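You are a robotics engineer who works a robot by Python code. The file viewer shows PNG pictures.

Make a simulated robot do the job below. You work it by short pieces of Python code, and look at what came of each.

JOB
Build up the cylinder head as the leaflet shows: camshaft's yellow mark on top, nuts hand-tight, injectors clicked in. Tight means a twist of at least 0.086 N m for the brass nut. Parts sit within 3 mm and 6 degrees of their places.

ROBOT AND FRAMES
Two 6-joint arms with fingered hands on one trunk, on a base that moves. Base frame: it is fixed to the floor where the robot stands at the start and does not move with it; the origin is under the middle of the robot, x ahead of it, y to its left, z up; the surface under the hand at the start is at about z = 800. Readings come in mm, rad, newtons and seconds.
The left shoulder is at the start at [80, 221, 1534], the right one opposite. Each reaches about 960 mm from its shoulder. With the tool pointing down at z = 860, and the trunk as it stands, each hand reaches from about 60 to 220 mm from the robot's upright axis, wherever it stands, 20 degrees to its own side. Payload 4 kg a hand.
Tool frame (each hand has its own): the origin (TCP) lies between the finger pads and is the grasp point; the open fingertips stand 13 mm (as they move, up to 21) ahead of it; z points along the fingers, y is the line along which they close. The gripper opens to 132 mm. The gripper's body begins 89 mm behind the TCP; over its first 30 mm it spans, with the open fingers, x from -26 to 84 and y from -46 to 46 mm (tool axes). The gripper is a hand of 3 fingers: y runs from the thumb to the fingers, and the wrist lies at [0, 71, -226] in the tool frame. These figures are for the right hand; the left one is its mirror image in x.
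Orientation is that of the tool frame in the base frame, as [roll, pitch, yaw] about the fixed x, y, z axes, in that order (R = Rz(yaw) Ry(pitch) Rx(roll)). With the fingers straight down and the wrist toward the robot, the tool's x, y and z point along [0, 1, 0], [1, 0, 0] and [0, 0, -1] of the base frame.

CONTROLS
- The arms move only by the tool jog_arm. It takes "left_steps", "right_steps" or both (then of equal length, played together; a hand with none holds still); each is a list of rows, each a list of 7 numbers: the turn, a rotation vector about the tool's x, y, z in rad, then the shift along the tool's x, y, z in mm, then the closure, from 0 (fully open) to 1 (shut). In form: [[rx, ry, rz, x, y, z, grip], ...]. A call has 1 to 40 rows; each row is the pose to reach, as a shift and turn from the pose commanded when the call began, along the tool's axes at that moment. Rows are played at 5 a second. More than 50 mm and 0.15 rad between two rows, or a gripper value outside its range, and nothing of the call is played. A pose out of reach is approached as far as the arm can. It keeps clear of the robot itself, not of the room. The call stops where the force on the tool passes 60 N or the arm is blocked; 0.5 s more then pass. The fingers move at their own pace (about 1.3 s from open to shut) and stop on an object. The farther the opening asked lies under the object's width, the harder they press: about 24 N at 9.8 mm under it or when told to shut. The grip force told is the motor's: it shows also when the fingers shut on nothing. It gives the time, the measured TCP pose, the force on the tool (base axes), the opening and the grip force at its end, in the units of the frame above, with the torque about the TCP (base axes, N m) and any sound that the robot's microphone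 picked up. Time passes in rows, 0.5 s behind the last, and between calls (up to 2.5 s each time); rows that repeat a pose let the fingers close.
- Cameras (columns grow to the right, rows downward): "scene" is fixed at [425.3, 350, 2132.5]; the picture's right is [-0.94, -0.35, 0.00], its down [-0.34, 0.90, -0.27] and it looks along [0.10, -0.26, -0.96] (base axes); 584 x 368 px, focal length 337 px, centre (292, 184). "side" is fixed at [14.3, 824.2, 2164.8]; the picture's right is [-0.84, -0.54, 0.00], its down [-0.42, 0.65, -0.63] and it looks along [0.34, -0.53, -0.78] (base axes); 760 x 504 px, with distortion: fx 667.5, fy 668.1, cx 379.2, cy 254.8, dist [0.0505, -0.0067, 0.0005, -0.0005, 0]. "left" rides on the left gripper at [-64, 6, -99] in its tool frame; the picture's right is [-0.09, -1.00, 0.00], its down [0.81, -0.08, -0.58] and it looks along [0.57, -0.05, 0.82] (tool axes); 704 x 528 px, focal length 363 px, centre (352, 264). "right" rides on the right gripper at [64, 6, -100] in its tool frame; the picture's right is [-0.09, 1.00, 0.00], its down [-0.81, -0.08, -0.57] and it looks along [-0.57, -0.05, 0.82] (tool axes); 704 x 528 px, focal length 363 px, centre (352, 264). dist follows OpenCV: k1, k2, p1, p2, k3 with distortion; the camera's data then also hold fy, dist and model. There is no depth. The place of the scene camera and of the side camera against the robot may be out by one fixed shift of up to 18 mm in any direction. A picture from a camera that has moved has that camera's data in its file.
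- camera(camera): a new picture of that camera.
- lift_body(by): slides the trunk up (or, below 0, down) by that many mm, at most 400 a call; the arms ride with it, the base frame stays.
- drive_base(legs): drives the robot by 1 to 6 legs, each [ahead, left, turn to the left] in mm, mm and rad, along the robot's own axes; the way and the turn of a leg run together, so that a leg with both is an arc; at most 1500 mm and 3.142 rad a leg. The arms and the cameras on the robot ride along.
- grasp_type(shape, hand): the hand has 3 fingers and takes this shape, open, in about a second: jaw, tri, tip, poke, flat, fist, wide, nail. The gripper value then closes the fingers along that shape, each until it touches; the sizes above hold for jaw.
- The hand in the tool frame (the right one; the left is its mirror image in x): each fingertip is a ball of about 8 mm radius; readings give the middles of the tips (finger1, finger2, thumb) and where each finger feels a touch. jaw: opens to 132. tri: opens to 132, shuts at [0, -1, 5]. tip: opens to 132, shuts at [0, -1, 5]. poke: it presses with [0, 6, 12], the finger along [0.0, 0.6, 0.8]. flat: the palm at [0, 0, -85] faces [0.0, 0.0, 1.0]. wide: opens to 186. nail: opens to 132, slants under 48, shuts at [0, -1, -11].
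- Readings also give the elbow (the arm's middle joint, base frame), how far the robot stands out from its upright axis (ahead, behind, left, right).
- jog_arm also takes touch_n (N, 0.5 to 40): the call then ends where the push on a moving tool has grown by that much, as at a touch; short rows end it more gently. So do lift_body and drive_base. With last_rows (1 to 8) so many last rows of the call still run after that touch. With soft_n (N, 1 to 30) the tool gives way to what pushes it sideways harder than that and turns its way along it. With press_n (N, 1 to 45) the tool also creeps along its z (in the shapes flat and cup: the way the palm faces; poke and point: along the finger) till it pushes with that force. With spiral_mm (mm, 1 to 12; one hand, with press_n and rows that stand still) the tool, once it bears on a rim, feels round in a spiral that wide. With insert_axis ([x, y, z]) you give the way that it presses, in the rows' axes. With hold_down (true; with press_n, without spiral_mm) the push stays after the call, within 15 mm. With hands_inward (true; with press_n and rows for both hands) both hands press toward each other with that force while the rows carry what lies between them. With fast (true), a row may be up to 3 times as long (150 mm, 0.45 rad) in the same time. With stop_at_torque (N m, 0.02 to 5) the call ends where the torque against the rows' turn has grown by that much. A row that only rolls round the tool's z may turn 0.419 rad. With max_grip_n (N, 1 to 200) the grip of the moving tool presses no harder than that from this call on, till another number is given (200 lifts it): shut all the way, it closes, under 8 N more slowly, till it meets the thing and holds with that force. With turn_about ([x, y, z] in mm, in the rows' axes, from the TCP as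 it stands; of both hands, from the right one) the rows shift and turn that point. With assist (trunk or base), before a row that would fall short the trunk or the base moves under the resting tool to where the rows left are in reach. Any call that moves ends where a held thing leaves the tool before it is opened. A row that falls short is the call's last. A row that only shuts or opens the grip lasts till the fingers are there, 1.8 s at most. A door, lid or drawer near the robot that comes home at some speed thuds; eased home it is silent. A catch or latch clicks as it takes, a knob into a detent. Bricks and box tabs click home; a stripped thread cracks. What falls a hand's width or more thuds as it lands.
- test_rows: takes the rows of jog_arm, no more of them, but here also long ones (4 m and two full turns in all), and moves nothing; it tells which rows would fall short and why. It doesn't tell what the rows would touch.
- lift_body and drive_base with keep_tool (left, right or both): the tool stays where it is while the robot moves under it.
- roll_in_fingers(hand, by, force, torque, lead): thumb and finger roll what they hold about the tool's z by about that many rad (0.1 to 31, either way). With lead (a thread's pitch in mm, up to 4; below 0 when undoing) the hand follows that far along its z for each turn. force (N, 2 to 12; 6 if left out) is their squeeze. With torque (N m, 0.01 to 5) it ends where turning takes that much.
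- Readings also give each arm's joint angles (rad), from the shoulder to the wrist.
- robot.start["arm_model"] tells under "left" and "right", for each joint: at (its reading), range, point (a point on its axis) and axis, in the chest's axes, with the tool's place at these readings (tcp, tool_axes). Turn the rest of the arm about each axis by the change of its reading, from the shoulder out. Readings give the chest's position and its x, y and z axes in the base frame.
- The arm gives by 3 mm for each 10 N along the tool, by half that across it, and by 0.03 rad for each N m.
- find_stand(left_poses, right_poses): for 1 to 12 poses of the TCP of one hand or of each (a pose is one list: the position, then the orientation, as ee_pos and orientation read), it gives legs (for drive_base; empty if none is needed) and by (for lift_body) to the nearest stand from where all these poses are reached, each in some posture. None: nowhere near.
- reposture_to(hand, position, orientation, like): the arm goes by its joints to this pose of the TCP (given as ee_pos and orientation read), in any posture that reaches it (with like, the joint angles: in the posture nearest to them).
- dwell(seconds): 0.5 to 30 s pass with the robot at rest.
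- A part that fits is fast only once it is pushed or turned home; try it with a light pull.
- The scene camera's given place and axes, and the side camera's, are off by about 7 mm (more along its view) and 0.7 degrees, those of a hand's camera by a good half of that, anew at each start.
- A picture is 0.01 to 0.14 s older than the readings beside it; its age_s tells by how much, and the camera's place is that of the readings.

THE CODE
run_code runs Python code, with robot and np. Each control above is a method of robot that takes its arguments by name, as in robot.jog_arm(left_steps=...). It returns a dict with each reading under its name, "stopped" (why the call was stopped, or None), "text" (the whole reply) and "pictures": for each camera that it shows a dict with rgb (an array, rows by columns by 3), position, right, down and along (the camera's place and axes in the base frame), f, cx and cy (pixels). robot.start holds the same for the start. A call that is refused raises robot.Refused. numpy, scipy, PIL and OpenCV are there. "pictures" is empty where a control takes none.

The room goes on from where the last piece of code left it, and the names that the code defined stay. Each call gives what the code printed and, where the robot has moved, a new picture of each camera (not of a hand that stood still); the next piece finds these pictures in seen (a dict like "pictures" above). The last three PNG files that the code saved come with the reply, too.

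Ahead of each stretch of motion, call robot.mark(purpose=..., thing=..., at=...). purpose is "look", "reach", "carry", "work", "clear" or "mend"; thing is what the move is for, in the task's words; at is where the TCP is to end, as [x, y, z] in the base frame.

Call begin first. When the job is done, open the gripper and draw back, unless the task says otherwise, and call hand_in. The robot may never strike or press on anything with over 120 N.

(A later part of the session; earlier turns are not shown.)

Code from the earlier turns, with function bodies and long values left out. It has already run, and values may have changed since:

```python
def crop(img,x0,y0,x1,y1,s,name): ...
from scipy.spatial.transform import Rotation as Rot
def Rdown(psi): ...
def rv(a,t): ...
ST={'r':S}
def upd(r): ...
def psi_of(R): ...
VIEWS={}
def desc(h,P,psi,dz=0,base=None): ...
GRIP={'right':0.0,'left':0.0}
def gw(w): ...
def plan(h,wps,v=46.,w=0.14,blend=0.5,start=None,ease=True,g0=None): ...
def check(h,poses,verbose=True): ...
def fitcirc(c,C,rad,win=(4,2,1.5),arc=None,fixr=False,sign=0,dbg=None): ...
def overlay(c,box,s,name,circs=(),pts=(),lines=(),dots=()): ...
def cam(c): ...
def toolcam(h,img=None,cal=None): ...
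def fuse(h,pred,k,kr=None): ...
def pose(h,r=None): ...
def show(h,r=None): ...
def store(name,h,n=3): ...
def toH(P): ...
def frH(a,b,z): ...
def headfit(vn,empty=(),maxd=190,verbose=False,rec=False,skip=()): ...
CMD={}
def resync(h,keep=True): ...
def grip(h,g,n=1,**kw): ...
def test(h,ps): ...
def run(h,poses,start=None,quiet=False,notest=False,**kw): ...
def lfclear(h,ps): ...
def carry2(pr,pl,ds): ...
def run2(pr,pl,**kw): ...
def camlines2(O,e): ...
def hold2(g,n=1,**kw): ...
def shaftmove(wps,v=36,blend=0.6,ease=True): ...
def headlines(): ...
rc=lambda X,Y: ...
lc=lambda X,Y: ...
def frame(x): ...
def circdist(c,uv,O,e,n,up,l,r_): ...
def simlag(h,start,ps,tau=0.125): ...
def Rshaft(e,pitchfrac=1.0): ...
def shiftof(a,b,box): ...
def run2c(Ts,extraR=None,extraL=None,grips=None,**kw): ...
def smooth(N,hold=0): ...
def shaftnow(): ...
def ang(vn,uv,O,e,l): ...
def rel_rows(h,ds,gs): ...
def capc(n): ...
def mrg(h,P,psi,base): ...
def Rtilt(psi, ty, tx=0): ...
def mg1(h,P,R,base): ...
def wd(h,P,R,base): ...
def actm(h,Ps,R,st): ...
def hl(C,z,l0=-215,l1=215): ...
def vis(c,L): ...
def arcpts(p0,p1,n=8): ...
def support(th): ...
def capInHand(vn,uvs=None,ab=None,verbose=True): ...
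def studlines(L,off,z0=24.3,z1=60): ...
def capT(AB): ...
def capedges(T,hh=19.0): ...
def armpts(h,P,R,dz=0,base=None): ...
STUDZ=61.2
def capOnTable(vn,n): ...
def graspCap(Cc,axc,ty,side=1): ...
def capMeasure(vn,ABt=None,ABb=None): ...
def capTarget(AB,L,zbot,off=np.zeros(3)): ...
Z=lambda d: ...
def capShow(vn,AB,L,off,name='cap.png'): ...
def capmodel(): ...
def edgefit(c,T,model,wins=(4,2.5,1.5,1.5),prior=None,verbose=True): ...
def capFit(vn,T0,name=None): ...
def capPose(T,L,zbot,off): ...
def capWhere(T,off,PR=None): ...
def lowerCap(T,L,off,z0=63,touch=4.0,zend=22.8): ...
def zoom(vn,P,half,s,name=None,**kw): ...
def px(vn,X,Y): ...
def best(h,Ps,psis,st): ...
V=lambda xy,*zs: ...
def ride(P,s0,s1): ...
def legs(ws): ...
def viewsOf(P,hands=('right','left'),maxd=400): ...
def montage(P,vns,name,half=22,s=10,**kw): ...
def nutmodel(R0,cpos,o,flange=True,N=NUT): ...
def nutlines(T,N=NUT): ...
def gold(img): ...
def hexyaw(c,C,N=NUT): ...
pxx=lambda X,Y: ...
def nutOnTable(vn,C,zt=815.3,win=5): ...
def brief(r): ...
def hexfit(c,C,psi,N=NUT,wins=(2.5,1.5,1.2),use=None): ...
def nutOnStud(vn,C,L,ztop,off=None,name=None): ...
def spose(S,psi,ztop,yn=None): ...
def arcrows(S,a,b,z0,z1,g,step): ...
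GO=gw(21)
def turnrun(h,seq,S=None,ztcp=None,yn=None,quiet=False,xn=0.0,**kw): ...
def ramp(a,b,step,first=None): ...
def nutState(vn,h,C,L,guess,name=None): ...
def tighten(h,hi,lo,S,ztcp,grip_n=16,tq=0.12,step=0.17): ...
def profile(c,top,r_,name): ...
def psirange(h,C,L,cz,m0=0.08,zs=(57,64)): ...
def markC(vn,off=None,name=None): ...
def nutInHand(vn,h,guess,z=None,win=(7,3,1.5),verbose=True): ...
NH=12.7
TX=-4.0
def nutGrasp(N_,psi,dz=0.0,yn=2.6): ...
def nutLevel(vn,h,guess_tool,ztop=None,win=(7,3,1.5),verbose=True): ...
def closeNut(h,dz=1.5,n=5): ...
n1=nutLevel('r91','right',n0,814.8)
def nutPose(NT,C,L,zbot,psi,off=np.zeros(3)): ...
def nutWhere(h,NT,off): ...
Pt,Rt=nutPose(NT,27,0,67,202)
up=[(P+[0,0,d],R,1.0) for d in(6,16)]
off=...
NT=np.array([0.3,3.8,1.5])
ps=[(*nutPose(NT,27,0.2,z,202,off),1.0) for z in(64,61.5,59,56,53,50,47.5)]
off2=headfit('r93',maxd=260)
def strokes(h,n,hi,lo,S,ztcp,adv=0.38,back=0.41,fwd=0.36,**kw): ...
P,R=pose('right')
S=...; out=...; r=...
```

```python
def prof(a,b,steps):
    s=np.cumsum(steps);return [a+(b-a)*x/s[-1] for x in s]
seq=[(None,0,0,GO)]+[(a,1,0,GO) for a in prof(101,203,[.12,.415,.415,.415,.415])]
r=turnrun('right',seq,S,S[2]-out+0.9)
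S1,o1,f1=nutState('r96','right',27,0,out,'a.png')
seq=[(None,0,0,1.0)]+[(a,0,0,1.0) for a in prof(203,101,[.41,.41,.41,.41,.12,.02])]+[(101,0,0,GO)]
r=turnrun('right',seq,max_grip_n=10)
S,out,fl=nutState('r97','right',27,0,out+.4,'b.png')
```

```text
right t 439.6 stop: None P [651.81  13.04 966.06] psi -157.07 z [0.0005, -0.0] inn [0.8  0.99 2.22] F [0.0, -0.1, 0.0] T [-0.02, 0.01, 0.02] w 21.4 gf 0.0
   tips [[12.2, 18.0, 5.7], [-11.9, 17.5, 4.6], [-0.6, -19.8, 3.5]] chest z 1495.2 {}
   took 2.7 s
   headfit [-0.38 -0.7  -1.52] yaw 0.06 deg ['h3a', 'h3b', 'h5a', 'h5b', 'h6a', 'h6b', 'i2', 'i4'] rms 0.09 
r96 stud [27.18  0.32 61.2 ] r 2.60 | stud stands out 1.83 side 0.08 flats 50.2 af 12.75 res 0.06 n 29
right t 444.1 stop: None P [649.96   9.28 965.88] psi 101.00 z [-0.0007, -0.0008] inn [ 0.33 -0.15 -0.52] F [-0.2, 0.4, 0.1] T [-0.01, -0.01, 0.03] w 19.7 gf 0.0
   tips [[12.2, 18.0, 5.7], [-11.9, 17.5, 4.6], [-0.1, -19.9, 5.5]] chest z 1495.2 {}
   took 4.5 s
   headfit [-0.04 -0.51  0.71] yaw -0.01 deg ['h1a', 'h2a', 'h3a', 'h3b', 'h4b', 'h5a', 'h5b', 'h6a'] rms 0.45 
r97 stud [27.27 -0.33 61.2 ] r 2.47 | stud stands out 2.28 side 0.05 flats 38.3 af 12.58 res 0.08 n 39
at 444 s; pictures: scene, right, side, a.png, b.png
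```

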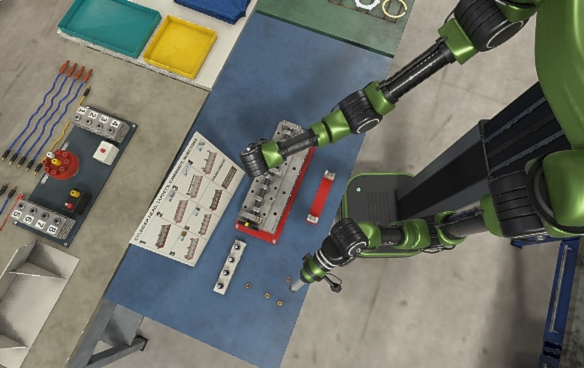

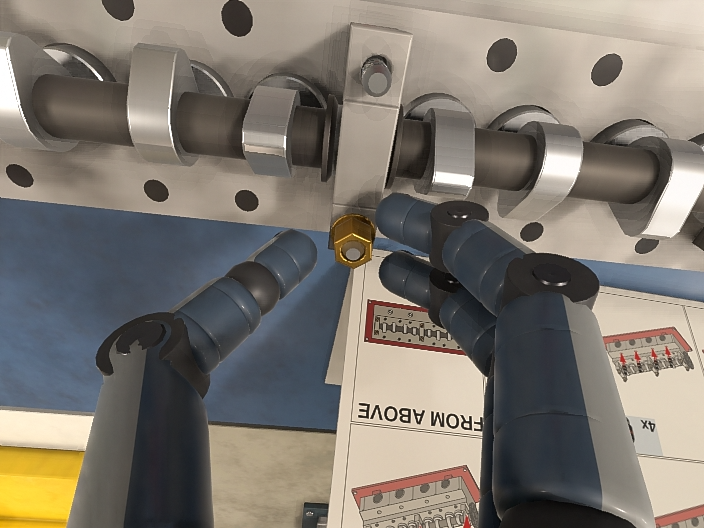

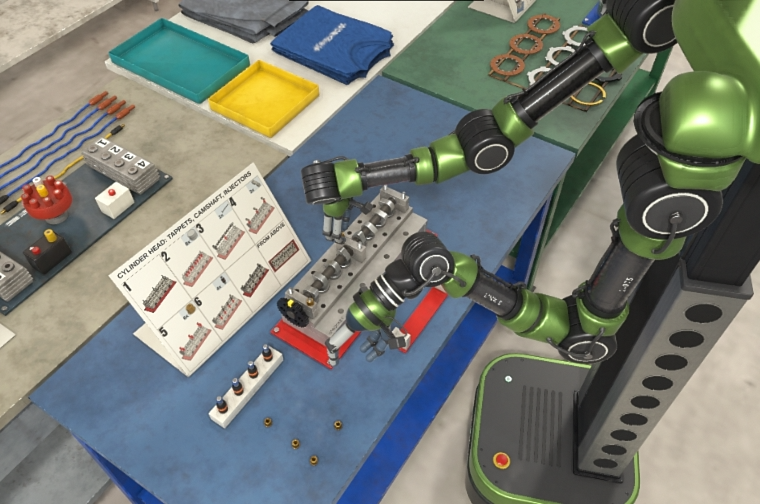

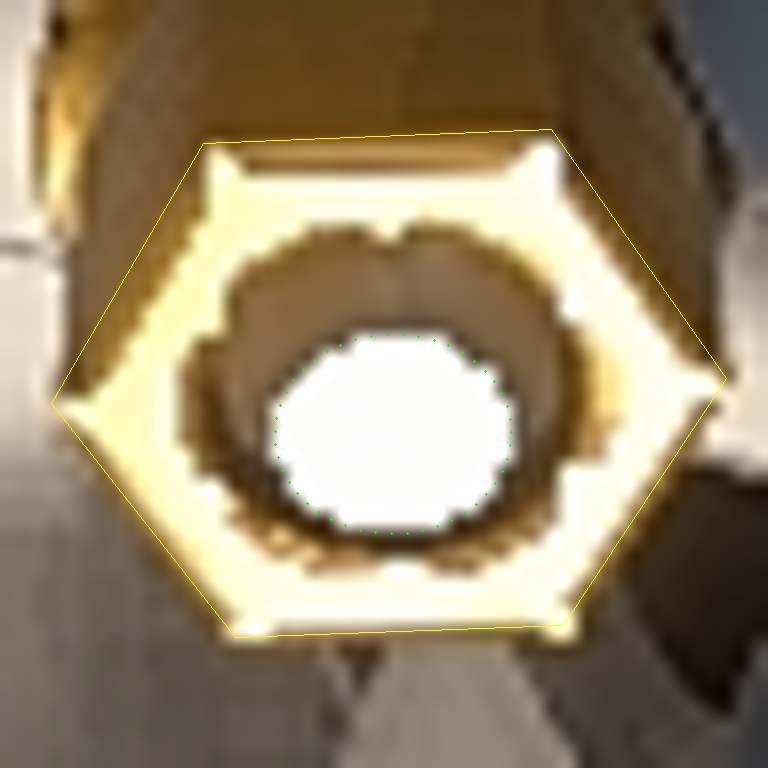

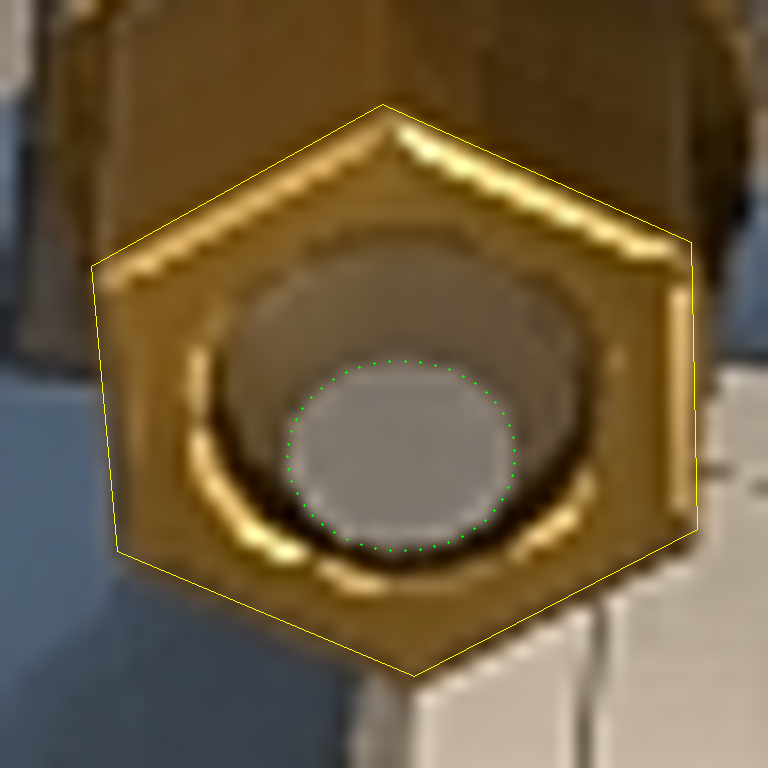

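```python
def studTool(vn,h,Sb,x=0.1):
    P,R=VIEWS[vn]['pose'];c=toolcam(h,VIEWS[vn]['rgb']);t=R.T@(Sb-P);cp=c['position'];return cp+(t-cp)*(x-cp[0])/(t[0]-cp[0]),t
for vn,C,L,o in(('r74',-27,192,[.17,0,-1.08]),('r77',-27,192,[-.22,.31,-.36]),('r78',-27,192,[-.52,.22,.52]),('r79_0',-27,192,[.04,.31,.94]),('r79_1',-27,192,[-.61,-.16,.52]),('r81',-27,192,[-1.07,-.25,.31]),('r94',27,0,[-.93,.42,-.11]),('r95',27,0,[-.35,.41,1.58]),('r96',27,0,[-.38,-.7,-1.52]),('r97',27,0,[-.04,-.51,.71])):
    c=cam(vn);Sx=fitcirc(c,frH(C,L,STUDZ)+o,2.6,win=(5,2,1.5),sign=-1)[0];print(vn,*[np.round(v,2) for v in studTool(vn,'right',Sx)])
for vn in('r94','r95','r97'):
    c=cam(vn);P,R=VIEWS[vn]['pose'];q=[fitcirc(c,frH(C,0,STUDZ)+[-.3,0,.5],2.6,win=(6,2,1.5),sign=-1) for C in(27,-27)]
    k=54/np.linalg.norm(q[0][0]-q[1][0]);a=c['position']+(q[0][0]-c['position'])*k;print(vn,'two studs',np.round(R.T@(a-P),2),[np.round(f[1:],2).tolist() for f in q])
```

```text
r74 [0.1  2.95 1.73] [0.18 2.96 1.61]
r77 [ 0.1   2.83 -1.3 ] [-0.4   2.8  -0.57]
r78 [ 0.1   3.15 -0.51] [ 0.49  3.17 -1.09]
r79_0 [ 0.1   2.61 -2.19] [-0.34  2.58 -1.54]
r79_1 [ 0.1   3.01 -0.8 ] [ 0.39  3.03 -1.24]
r81 [ 0.1   2.85 -3.39] [ 0.98  2.91 -4.67]
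r94 [0.1  3.4  0.79] [0.3  3.41 0.49]
r95 [ 0.1   3.43 -3.57] [-0.7   3.38 -2.42]
r96 [0.1  3.32 4.25] [0.74 3.36 3.25]
r97 [0.1  1.36 1.1 ] [0.27 1.37 0.84]
r94 two studs [0.36 3.42 0.4 ] [[2.47, 0.14, 72.0], [2.47, 0.1, 72.0]]
r95 two studs [-0.44  3.4  -2.79] [[2.54, 0.13, 72.0], [2.51, 0.11, 72.0]]
r97 two studs [0.47 1.4  0.54] [[2.47, 0.14, 72.0], [2.48, 0.11, 72.0]]
at 444 s; pictures: none, as the robot has not moved
```

```python
def strokes(h,n,hi,lo,S,ztcp,**kw):
    p0=psi_of(pose(h)[1]);p0=lo+((p0-lo+180)%360-180);seq=[];span=np.radians(hi-lo)
    nb=int(np.ceil(span/0.415));nf=int(np.ceil((span-0.13)/0.415));isopen=GRIP[h]<0.9
    for i in range(n):
        if i or not isopen: seq+=[(None if i==0 else lo,1 if i else 0,0,GO)]
        seq+=[(a,1,0,GO) for a in (ramp(p0,hi,0.415,0.12) if i==0 else ramp(lo,hi,0.415))]
        seq+=[(hi,1,0,1.0)]+[(a,1,0,1.0) for a in prof(hi,lo,[(span-0.13)/nf]*nf+[0.13])]
    assert len(seq)<=40,len(seq)
    return turnrun(h,seq,S,ztcp,**kw)
def topInTool(vn,h,S,out):
    a,b=studTool(vn,h,S);print('   nut top at tool z %.1f (centred) / %.1f (head)'%(a[2]+out,b[2]+out));return (a[2]+b[2])/2+out
zc=pose('right')[0][2]-4.2
r=strokes('right',3,203,101,S,zc,max_grip_n=10,stop_at_torque=0.12)
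S,out,fl=nutState('r98','right',27,0,out+1.2,'b.png');topInTool('r98','right',S,out)
```

```text
right t 456.7 stop: None P [649.21   8.18 961.04] psi 101.03 z [-0.0002, 0.0003] inn [-2.11  0.72 -1.83] F [1.2, -0.1, 0.3] T [0.03, -0.02, 0.02] w 6.9 gf 7.0
   tips [[11.4, 7.9, 3.8], [-11.1, 8.4, 3.5], [-0.5, -9.9, 2.4]] chest z 1495.9 {'right_touch': [[7.4, 5.7, 10.7], [-6.9, 6.5, 6.8], [0.7, -4.0, 3.1]]}
   took 12.6 s
   headfit [-0.45 -0.7   1.32] yaw -0.08 deg ['h1a', 'h2a', 'h3a', 'h3b', 'h4a', 'h4b', 'h5a', 'h5b', 'h6a'] rms 0.37 
r98 stud [27.41 -0.02 61.2 ] r 2.53 | stud stands out 2.82 side 0.10 flats 48.5 af 13.08 res 0.08 n 34
   nut top at tool z -2.6 (centred) / -1.8 (head)
at 457 s; pictures: scene, right, side, b.png
```

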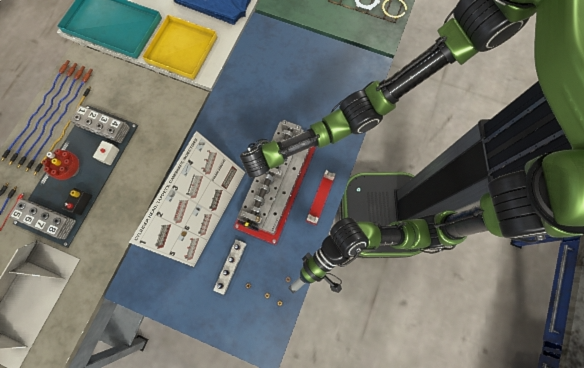

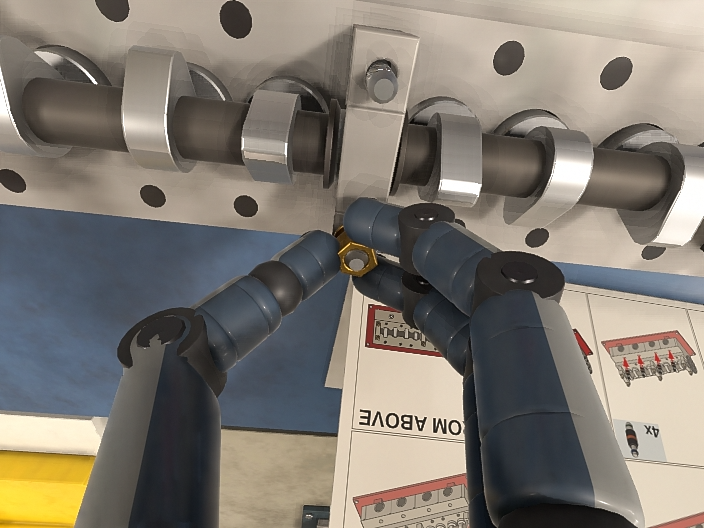

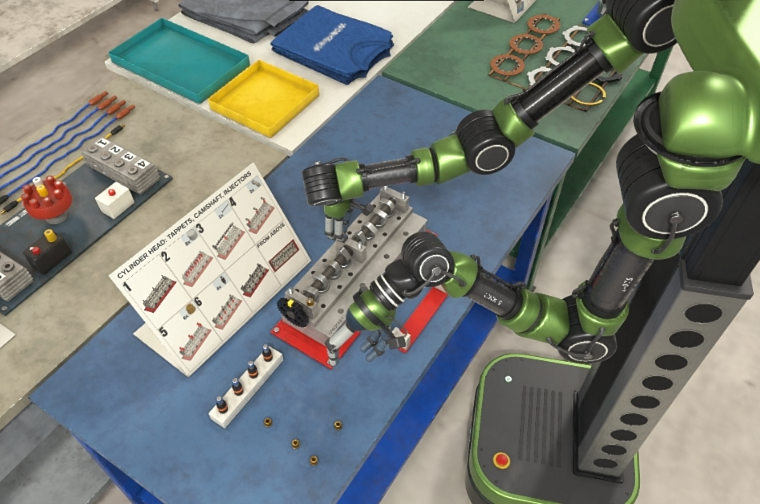

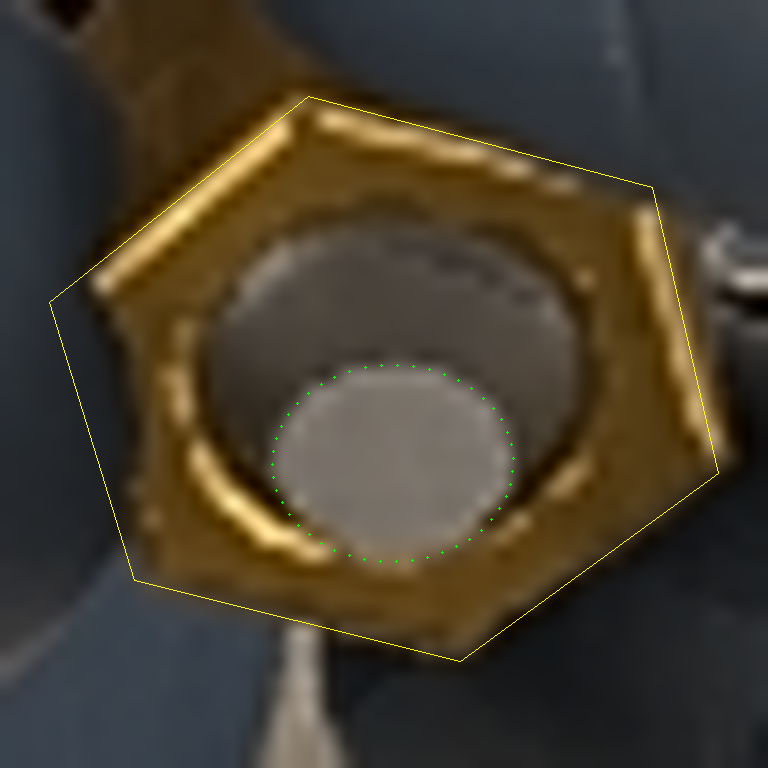

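```python
print([desc('right',spose(S,a,958)[0],a) for a in(95,97,207,209)],[v for k,v in ST['r'].items() if 'joints allow' in k])
assert test('right',[(*spose(S,a,959),1.0) for a in(97,150,207)])
zc=pose('right')[0][2]+0.2
r=strokes('right',3,207,97,S,zc,max_grip_n=10,stop_at_torque=0.12)
S,out,fl=nutState('r99','right',27,0,out+1.2,'b.png');topInTool('r99','right',S,out)
```

```text
['0.09j5 e1249', '0.10j5 e1246', '0.12j6 e1161', '0.08j6 e1160'] [[4.014, -1.92]]
right t 471.4 stop: None P [649.51   7.79 961.  ] psi 96.98 z [0.0016, 0.0007] inn [ 0.03 -0.64 -0.67] F [-0.7, -2.6, 0.5] T [0.02, -0.02, -0.02] w 3.0 gf 10.5
   tips [[12.3, 10.1, 3.9], [-12.2, 10.0, 6.1], [-0.1, -9.0, 4.0]] chest z 1495.9 {'right_touch': [[6.9, 7.4, 11.0], [-6.9, 7.9, 10.0], [1.9, -2.9, 3.2]]}
   took 14.7 s
   headfit [-0.2   0.17  0.75] yaw -0.00 deg ['h1a', 'h2a', 'h2b', 'h3a', 'h3b', 'h4a', 'h4b', 'h5a', 'h5b', 'h6a'] rms 0.43 
r99 stud [27.57 -0.13 61.2 ] r 2.50 | stud stands out 4.01 side 0.05 flats 46.4 af 13.11 res 0.06 n 28
   nut top at tool z -0.9 (centred) / -0.1 (head)
at 471 s; pictures: scene, right, side, b.png
```

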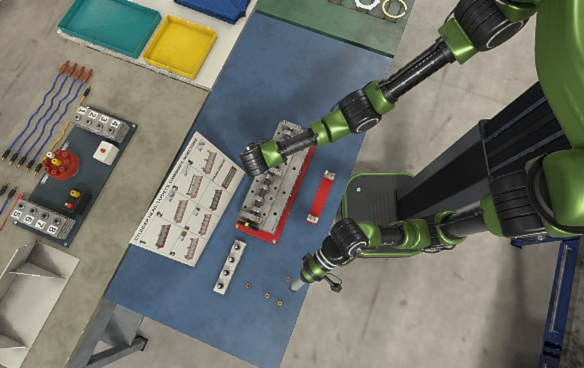

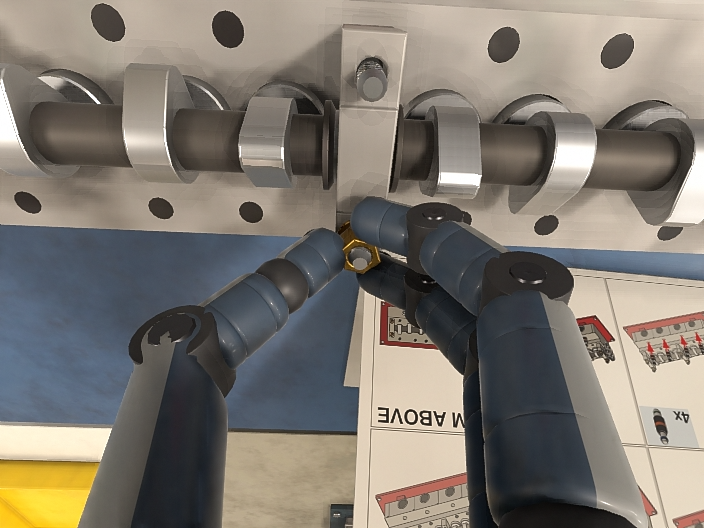

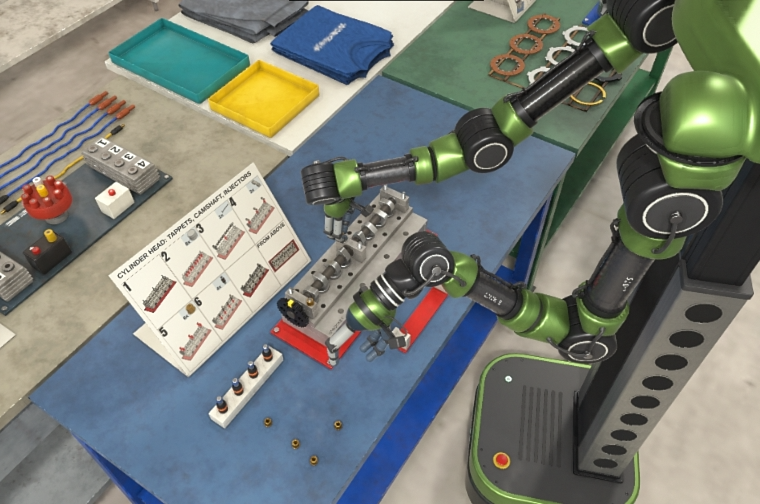

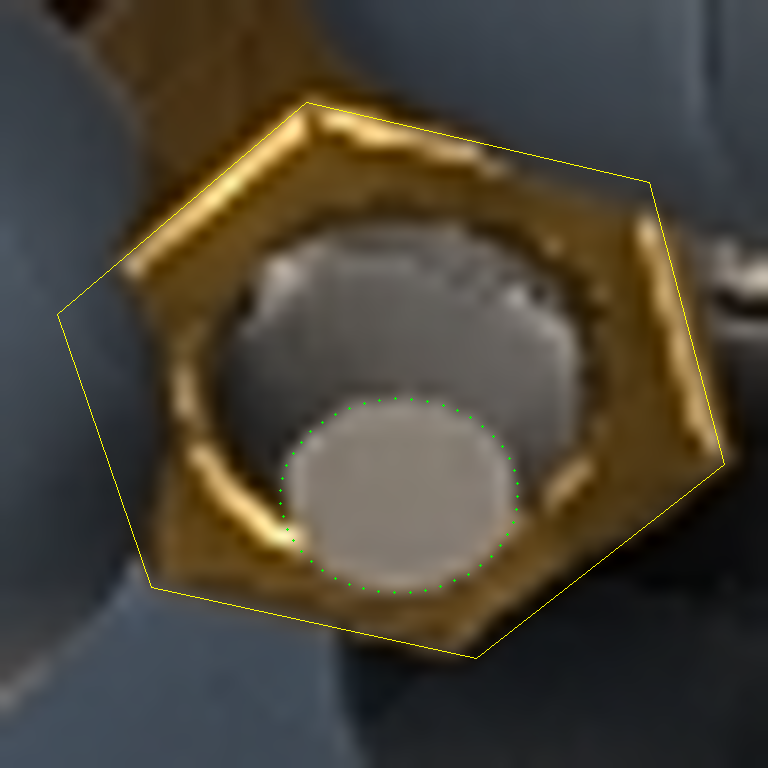

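```python
zc=pose('right')[0][2]-0.5
r=strokes('right',3,207,97,S,zc,max_grip_n=10,stop_at_torque=0.12)
S,out,fl=nutState('r100','right',27,0,out+1.2,'b.png');topInTool('r100','right',S,out)
```

```text
right t 485.6 stop: None P [649.59   8.27 959.84] psi 97.04 z [0.0003, -0.0016] inn [-0.92 -1.42 -1.88] F [-1.8, -2.9, 0.7] T [0.04, 0.02, 0.08] w 6.7 gf 10.1
   tips [[12.9, 8.6, 3.6], [-12.2, 12.1, 4.7], [-0.2, -9.7, 2.6]] chest z 1495.1 {'right_touch': [[6.2, 6.3, 9.9], [-7.9, 8.4, 8.2], [0.1, -2.4, 2.9]]}
   took 14.2 s
   headfit [0.47 1.14 0.62] yaw -0.11 deg ['h1a', 'h2a', 'h2b', 'h3a', 'h3b', 'h4a', 'h4b', 'h5a', 'h5b', 'h6a'] rms 0.50 
r100 stud [27.59 -0.62 61.2 ] r 2.48 | stud stands out 5.38 side 0.08 flats 2.4 af 12.97 res 0.07 n 29
   nut top at tool z -1.4 (centred) / 0.3 (head)
at 486 s; pictures: scene, right, side, b.png
```

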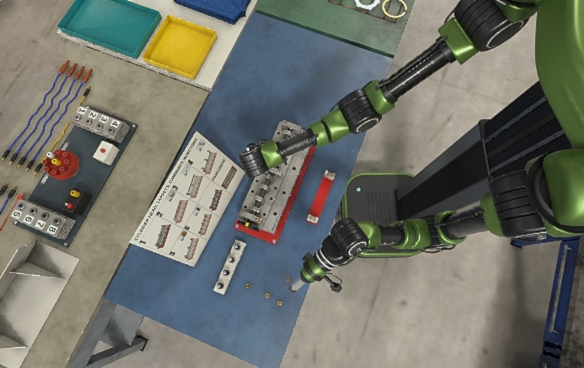

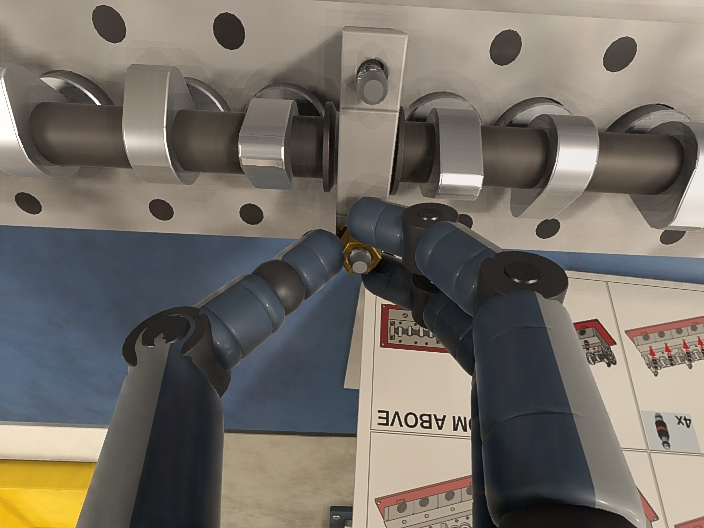

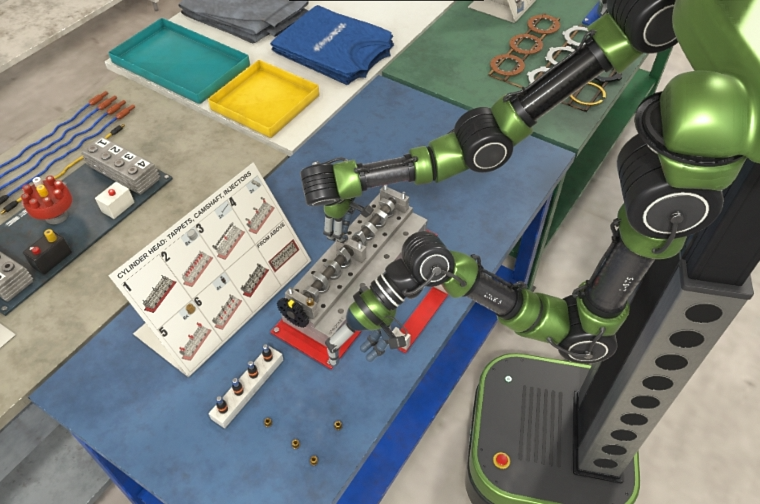

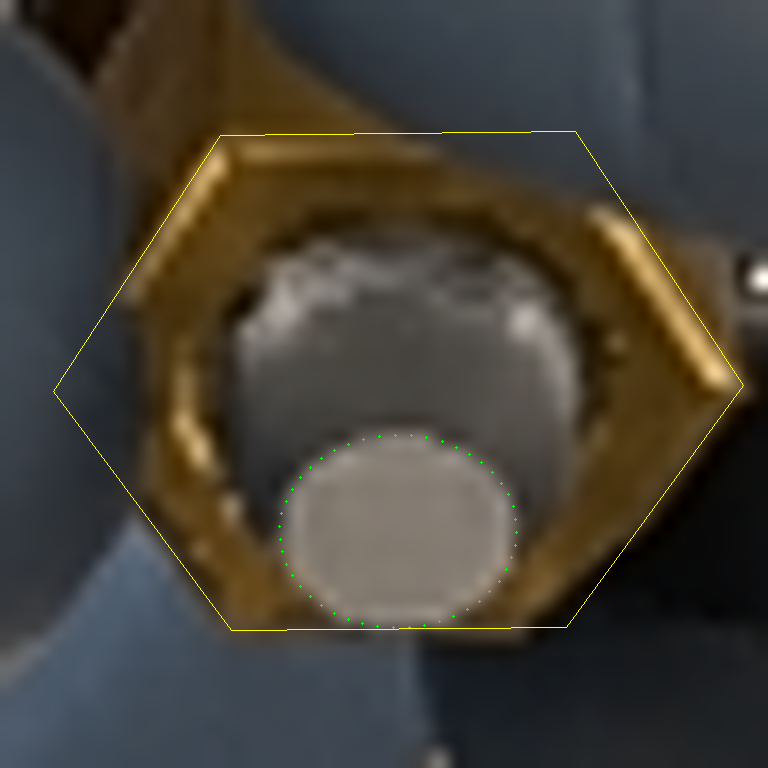

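```python
hi=fl+180+2
r=tighten('right',hi,hi-55,S,pose('right')[0][2]+0.3,grip_n=18,tq=0.13,step=0.085);show('right')
S,out,fl=nutState('r101','right',27,0,5.4,'b.png');topInTool('r101','right',S,out)
```

```text
right t 493.9 | start F [2.3, -0.8, 0.0] Tz -0.01 | end psi 129.3 F [4.5, -11.2, 0.3] T [-0.01, 0.02, 0.02] gf 18.1 w 0.1 stop: None []
right t 493.9 stop: None P [652.61   6.1  960.11] psi 129.35 z [0.001, -0.0014] inn [ 1.76 -3.6   0.24] F [4.5, -11.2, 0.3] T [-0.01, 0.02, 0.02] w 0.1 gf 18.1
   tips [[12.1, 1.4, 1.2], [-11.8, -5.2, 0.2], [-0.8, -6.5, 1.8]] chest z 1496.5 {'right_touch': [None, None, [-0.2, -0.8, 1.7]]}
   headfit [-1.49  0.04  0.52] yaw 0.19 deg ['h2a', 'h3a', 'h4a', 'h4b', 'h5b', 'h6b', 'i3', 'i4'] rms 1.56 
r101 stud [27.11 -0.54 61.2 ] r 2.41 | stud stands out 6.59 side 0.43 flats 45.0 af 13.07 res 0.06 n 19
   nut top at tool z 2.6 (centred) / 1.8 (head)
at 494 s; pictures: scene, right, side, b.png
```

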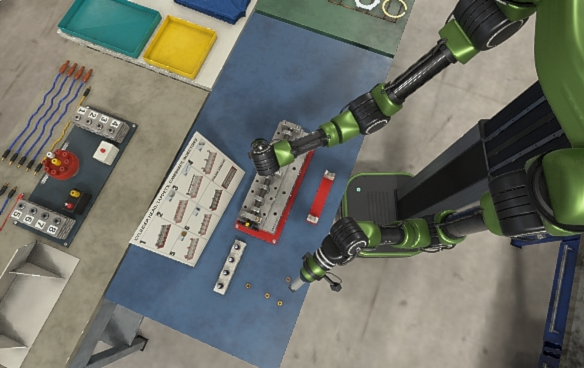

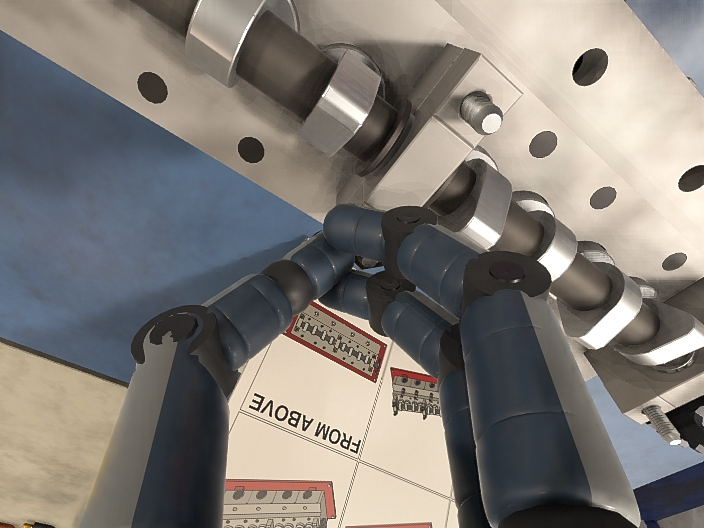

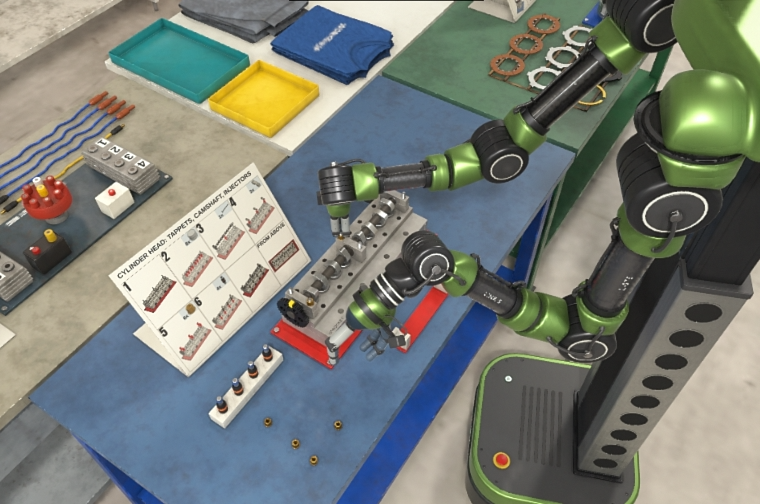

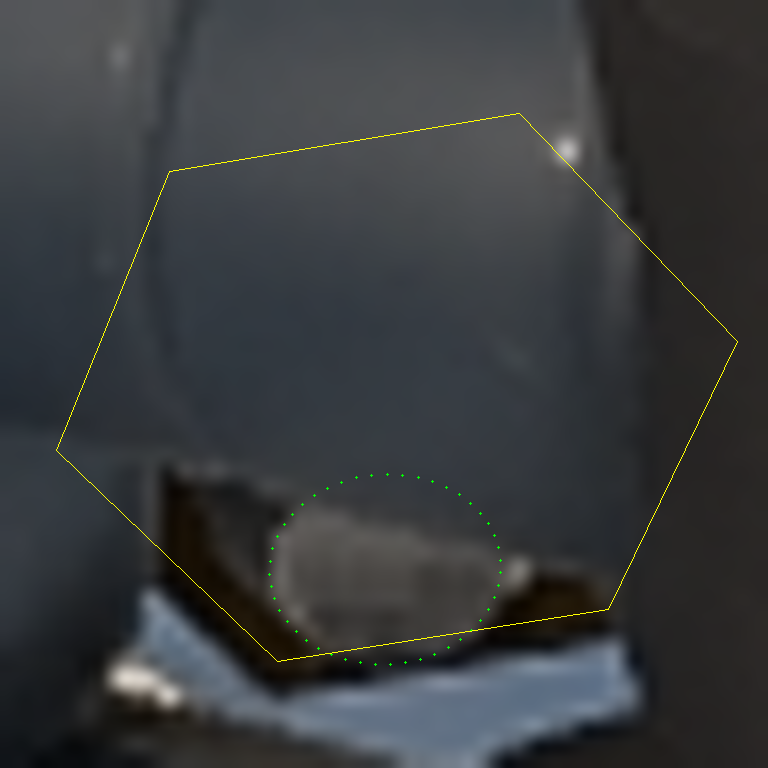

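```python
robot.mark(purpose='mend',thing='brass nut',at=[650,12,959])
r=grip('right',GO,1);resync('right',keep=False);show('right')
S,out,fl=nutState('r102','right',27,0,5.4,'b.png');print(studTool('r102','right',S))
def twoStuds(vn,h,L,C):
    c=cam(vn);P,R=VIEWS[vn]['pose'];q=[fitcirc(c,frH(cc,L,STUDZ),2.6,win=(7,2,1.5),sign=-1) for cc in(C,-C)]
    k=54/np.linalg.norm(q[0][0]-q[1][0]);a=c['position']+(q[0][0]-c['position'])*k;print(vn,'two studs',np.round(R.T@(a-P),2),[np.round(f[1:],2).tolist() for f in q]);return a
S2=twoStuds('r102','right',0,27)
```

```text
right t 496.0 stop: None P [652.71  10.54 960.02] psi 129.34 z [0.0008, -0.002] inn [ 0.63  4.44 -0.65] F [0.2, 3.2, 0.1] T [0.02, 0.03, -0.07] w 25.7 gf 0.1
   tips [[12.0, 26.5, 7.3], [-12.2, 25.5, 6.1], [0.0, -20.1, 3.7]] chest z 1495.3 {'left_mean force': [0.23, -0.24, 0.01], 'right_mean force': [2.91, -6.8, 3.24], 'right_touch': [[16.2, 26.9, 15.6], None, None]}
right t 496.0 stop: None P [652.94  10.6  959.85] psi 129.34 z [-0.0001, -0.0025] inn [ 0.86 -0.17 -1.11] F [0.2, 3.2, 0.1] T [0.02, 0.03, -0.07] w 25.7 gf 0.1
   tips [[12.0, 26.5, 7.3], [-12.2, 25.5, 6.1], [0.0, -20.1, 3.7]] chest z 1495.3 {'left_mean force': [0.23, -0.24, 0.01], 'right_mean force': [2.91, -6.8, 3.24], 'right_touch': [[16.2, 26.9, 15.6], None, None]}
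   headfit [-0.53  0.04  0.38] yaw 0.10 deg ['h2a', 'h3a', 'h4b', 'h5b', 'h6b', 'i3', 'i4'] rms 0.61 
r102 stud [27.2  -0.42 61.2 ] r 2.48 | stud stands out 5.55 side 0.09 flats 45.4 af 12.59 res 0.09 n 41
(array([ 0.1 ,  2.71, -0.72]), array([ 2.88,  2.92, -4.85]))
r102 two studs [ 2.85  2.92 -4.8 ] [[2.48, 0.14, 70.0], [2.49, 0.1, 72.0]]
at 496 s; pictures: scene, right, left, side, b.png
```

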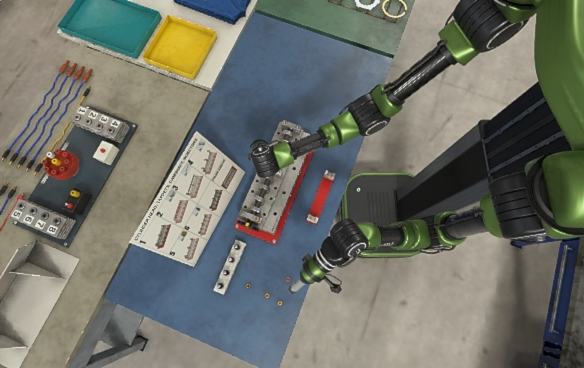

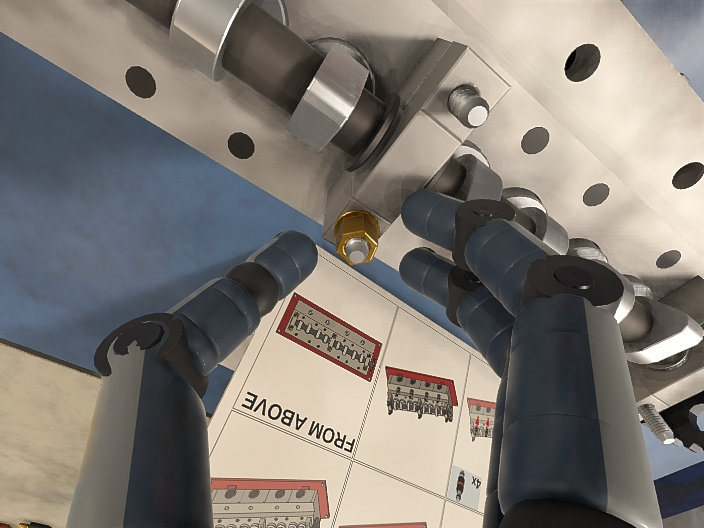

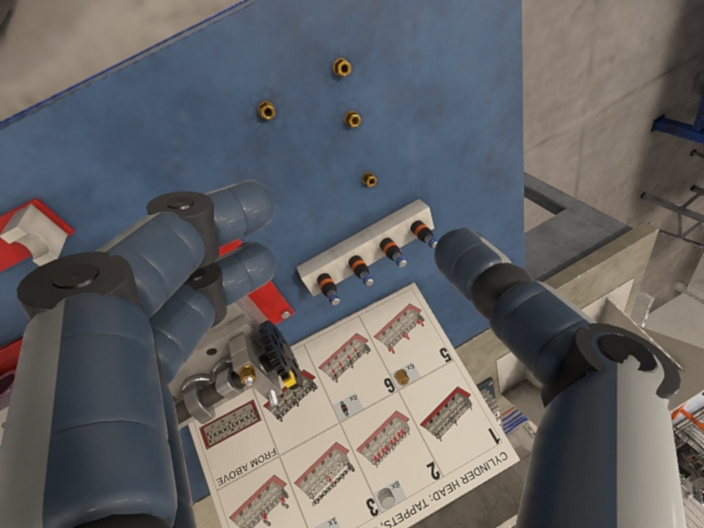

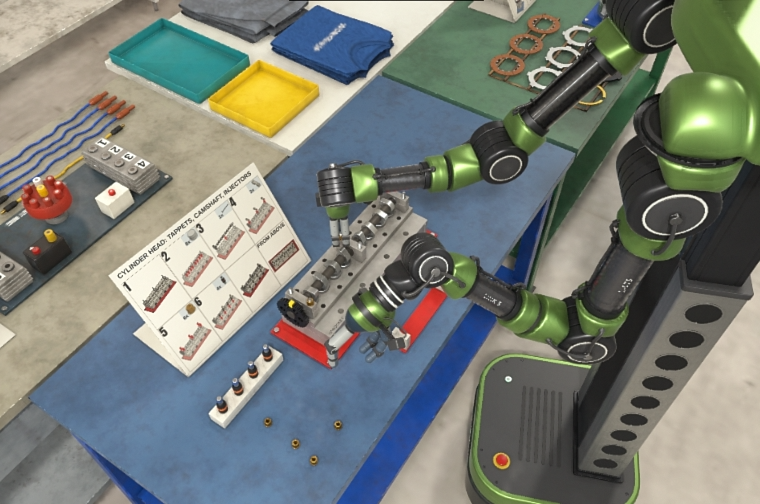

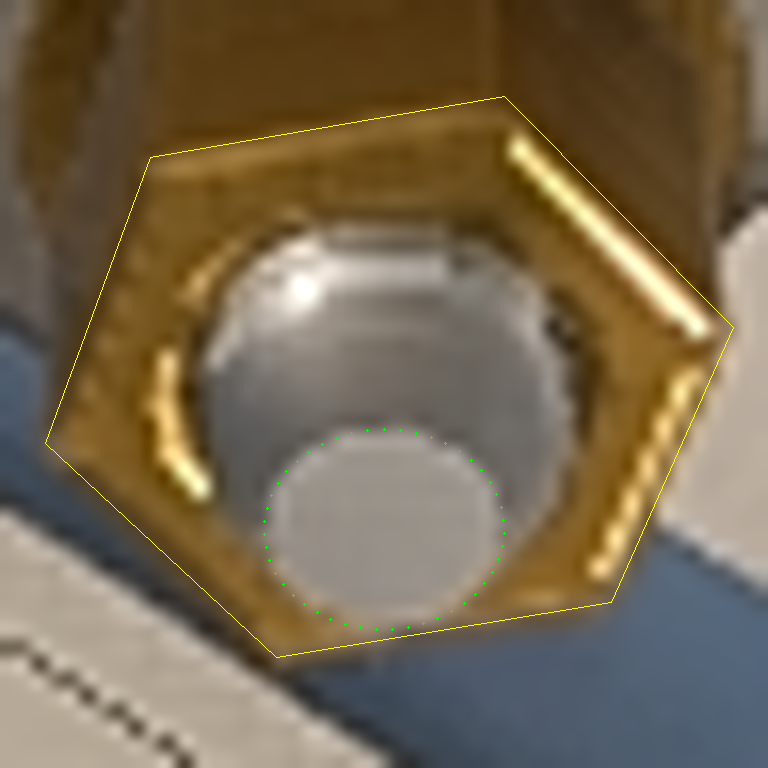

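```python
PINCH=np.array([6.0,-0.3,0.])
def pinchPose(S,psi,ztop,depth=1.6):
    R=Rtilt(psi,0,TX);return np.r_[S[:2],ztop+depth]-Rdown(psi)@PINCH,R
S=S2.copy();zt=S[2]-5.5;P,R=pose('right')
ps=[(P+[0,0,3],R,gw(20))]+[(*pinchPose(S,a,zt,4.2),gw(20)) for a in ramp(129.3,198,0.13,0.05)]
check('right',ps);r=run('right',ps)
S,out,fl=nutState('r103','right',27,0,5.5,'b.png');P,R=pose('right');print('stud from TCP, level',Rdown(psi_of(R)).T@(S-P))
```

```text
11 rows; min margin 0.29 j6 at row 10; elbow min 1170; max joint step 0.14
right t 498.8 stop: None P [646.81  16.59 962.81] psi -161.96 z [-0.0657, -0.023] inn [ 0.09 -0.11 -0.78] F [-0.4, -0.7, 0.2] T [0.01, -0.01, -0.03] w 19.1 gf 0.0
   tips [[12.9, 18.6, 6.0], [-11.7, 18.6, 4.3], [-0.5, -19.1, 3.7]] chest z 1496.0 {}
   headfit [-0.62 -0.21  0.07] yaw -0.02 deg ['h3a', 'h3b', 'h5a', 'h5b', 'h6a', 'h6b', 'i2', 'i4'] rms 0.12 
r103 stud [27.12  0.64 61.2 ] r 2.69 | stud stands out 5.24 side 0.02 flats 45.5 af 12.35 res 0.03 n 24
stud from TCP, level [ 5.1  -0.35 -1.59]
at 499 s; pictures: scene, right, side, b.png
```

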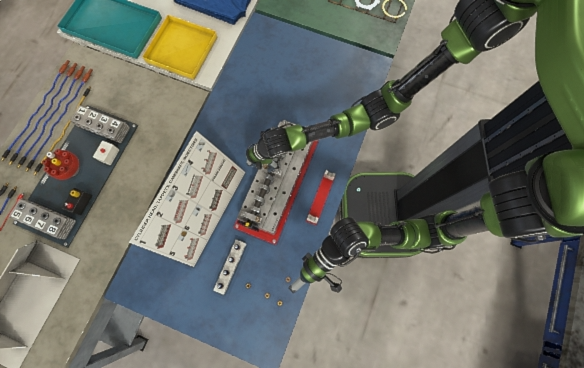

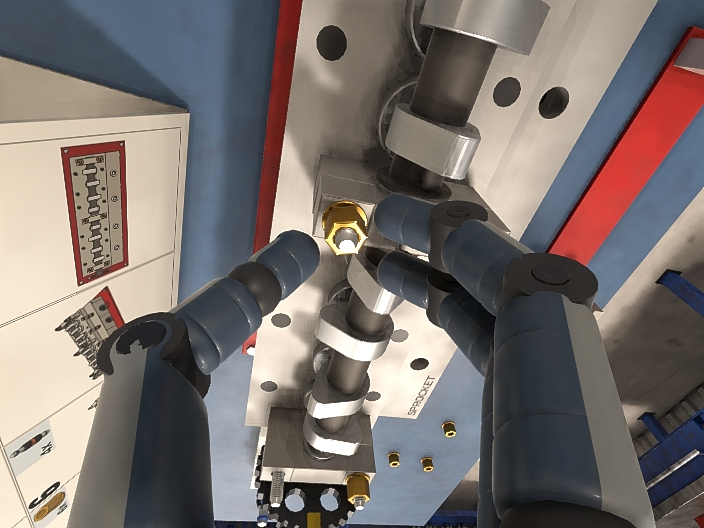

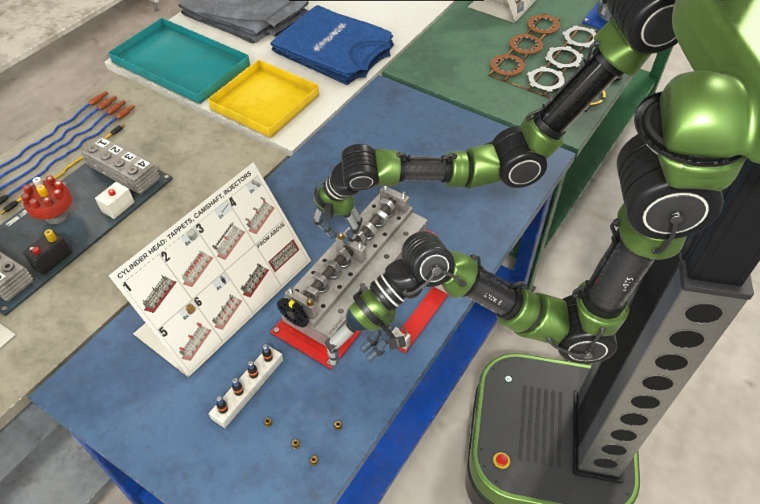

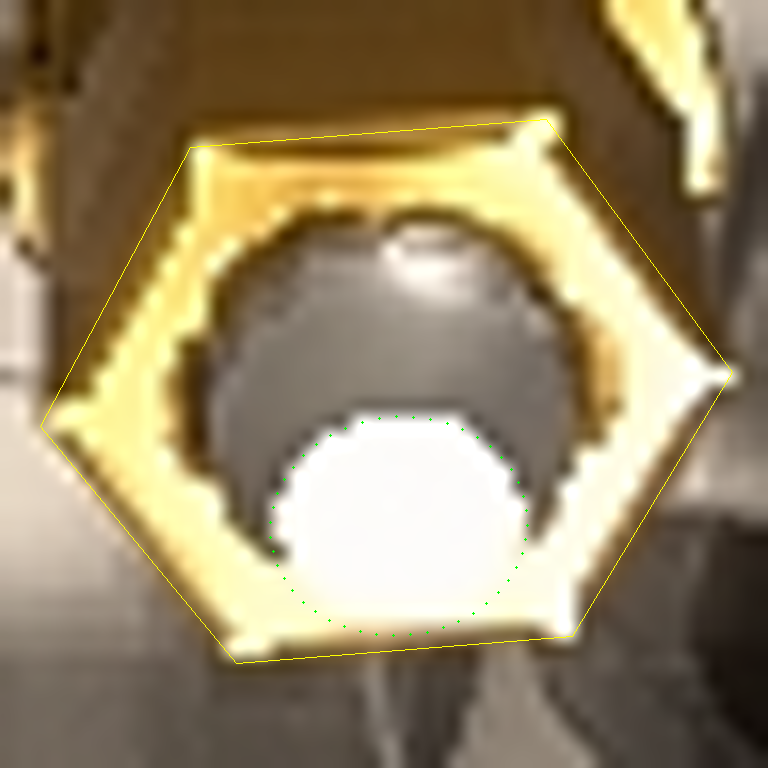

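```python
def relrows(h,ps):
    """rows that move the tool from where it is believed to be to these poses"""
    P,R=pose(h);return [[*map(float,Rot.from_matrix(R.T@r_).as_rotvec()),*map(float,R.T@(p-P)),float(g)] for p,r_,g in ps]
def runrel(h,ps,quiet=False,**kw):
    rows=relrows(h,ps);Pc,Rc=CMD[h];r=upd(robot.jog_arm(**{h+'_steps':rows},**kw));GRIP[h]=rows[-1][6]
    if r['stopped'] or any(a in kw for a in('soft_n','press_n','spiral_mm')) or any('out of reach' in k for k in r): resync(h)
    else: CMD[h]=(Pc+Rc@rows[-1][3:6],Rc@Rot.from_rotvec(rows[-1][:3]).as_matrix());fuse(h,ps[-1][:2],np.full(3,0.25))
    if not quiet: show(h)
    return r
def pinchTwist(h,S,zt,psi,span=42,grip_n=18,tq=0.14,depth=1.4):
    P,R=pinchPose(S,psi,zt,depth);r0=runrel(h,[(P,R,GRIP[h]),(P,R,1.0)],max_grip_n=grip_n)
    P1,R1=pose(h);ps=[]
    for a in np.arange(1,span/4.0+1)*4.0:
        Zr=rv([0,0,1],-np.radians(a));Q=np.r_[S[:2],P1[2]];ps.append((Q+Zr@(P1-Q),Zr@R1,1.0))
    r=runrel(h,ps,stop_at_torque=tq);return r
robot.mark(purpose='work',thing='brass nut',at=[647,16,960])
S=S-[0,0.3,0]
r=pinchTwist('right',S,S[2]-5.5,198)
S1,out,fl=nutState('r104','right',27,0,5.5,'b.png')
```

```text
right t 500.2 stop: None P [646.75  17.41 960.27] psi -162.02 z [-0.0662, -0.0218] inn [ 0.68  1.01 -0.12] F [2.8, 0.3, 0.5] T [0.01, 0.05, 0.03] w 3.5 gf 17.8
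   tips [[11.7, 11.1, 5.8], [-11.7, -0.2, 1.0], [0.0, -10.0, 2.7]] chest z 1495.0 {'right_touch': [[9.2, 5.4, 6.1], None, [3.2, -5.2, 4.0]]}
right t 502.5 stop: stopped in row 6 (right hand): the torque grew by the amount asked; the commanded pose is now the measured one P [650.05  17.83 960.38] psi 177.93 z [-0.0703, 0.0033] inn [-0.22  0.77  0.07] F [1.4, 1.4, 0.3] T [0.03, 0.02, 0.13] w 2.4 gf 17.7
   tips [[11.7, 11.1, 5.8], [-12.1, -1.7, 1.1], [0.0, -10.0, 2.7]] chest z 1495.0 {'right_touch': [[8.1, 7.8, 6.2], None, [2.8, -4.9, 3.1]], 'stopped in row 6 (right hand)': 'the torque grew by the amount asked; the commanded pose is now the measured one'}
   headfit [-0.16  0.16 -0.09] yaw 0.18 deg ['h3a', 'h3b', 'h5a', 'h6a', 'i2', 'i3'] rms 0.16 
r104 stud [26.97  0.17 61.2 ] r 2.55 | stud stands out 5.97 side 0.16 flats 37.9 af 12.67 res 0.05 n 18
at 503 s; pictures: scene, right, side, b.png
```

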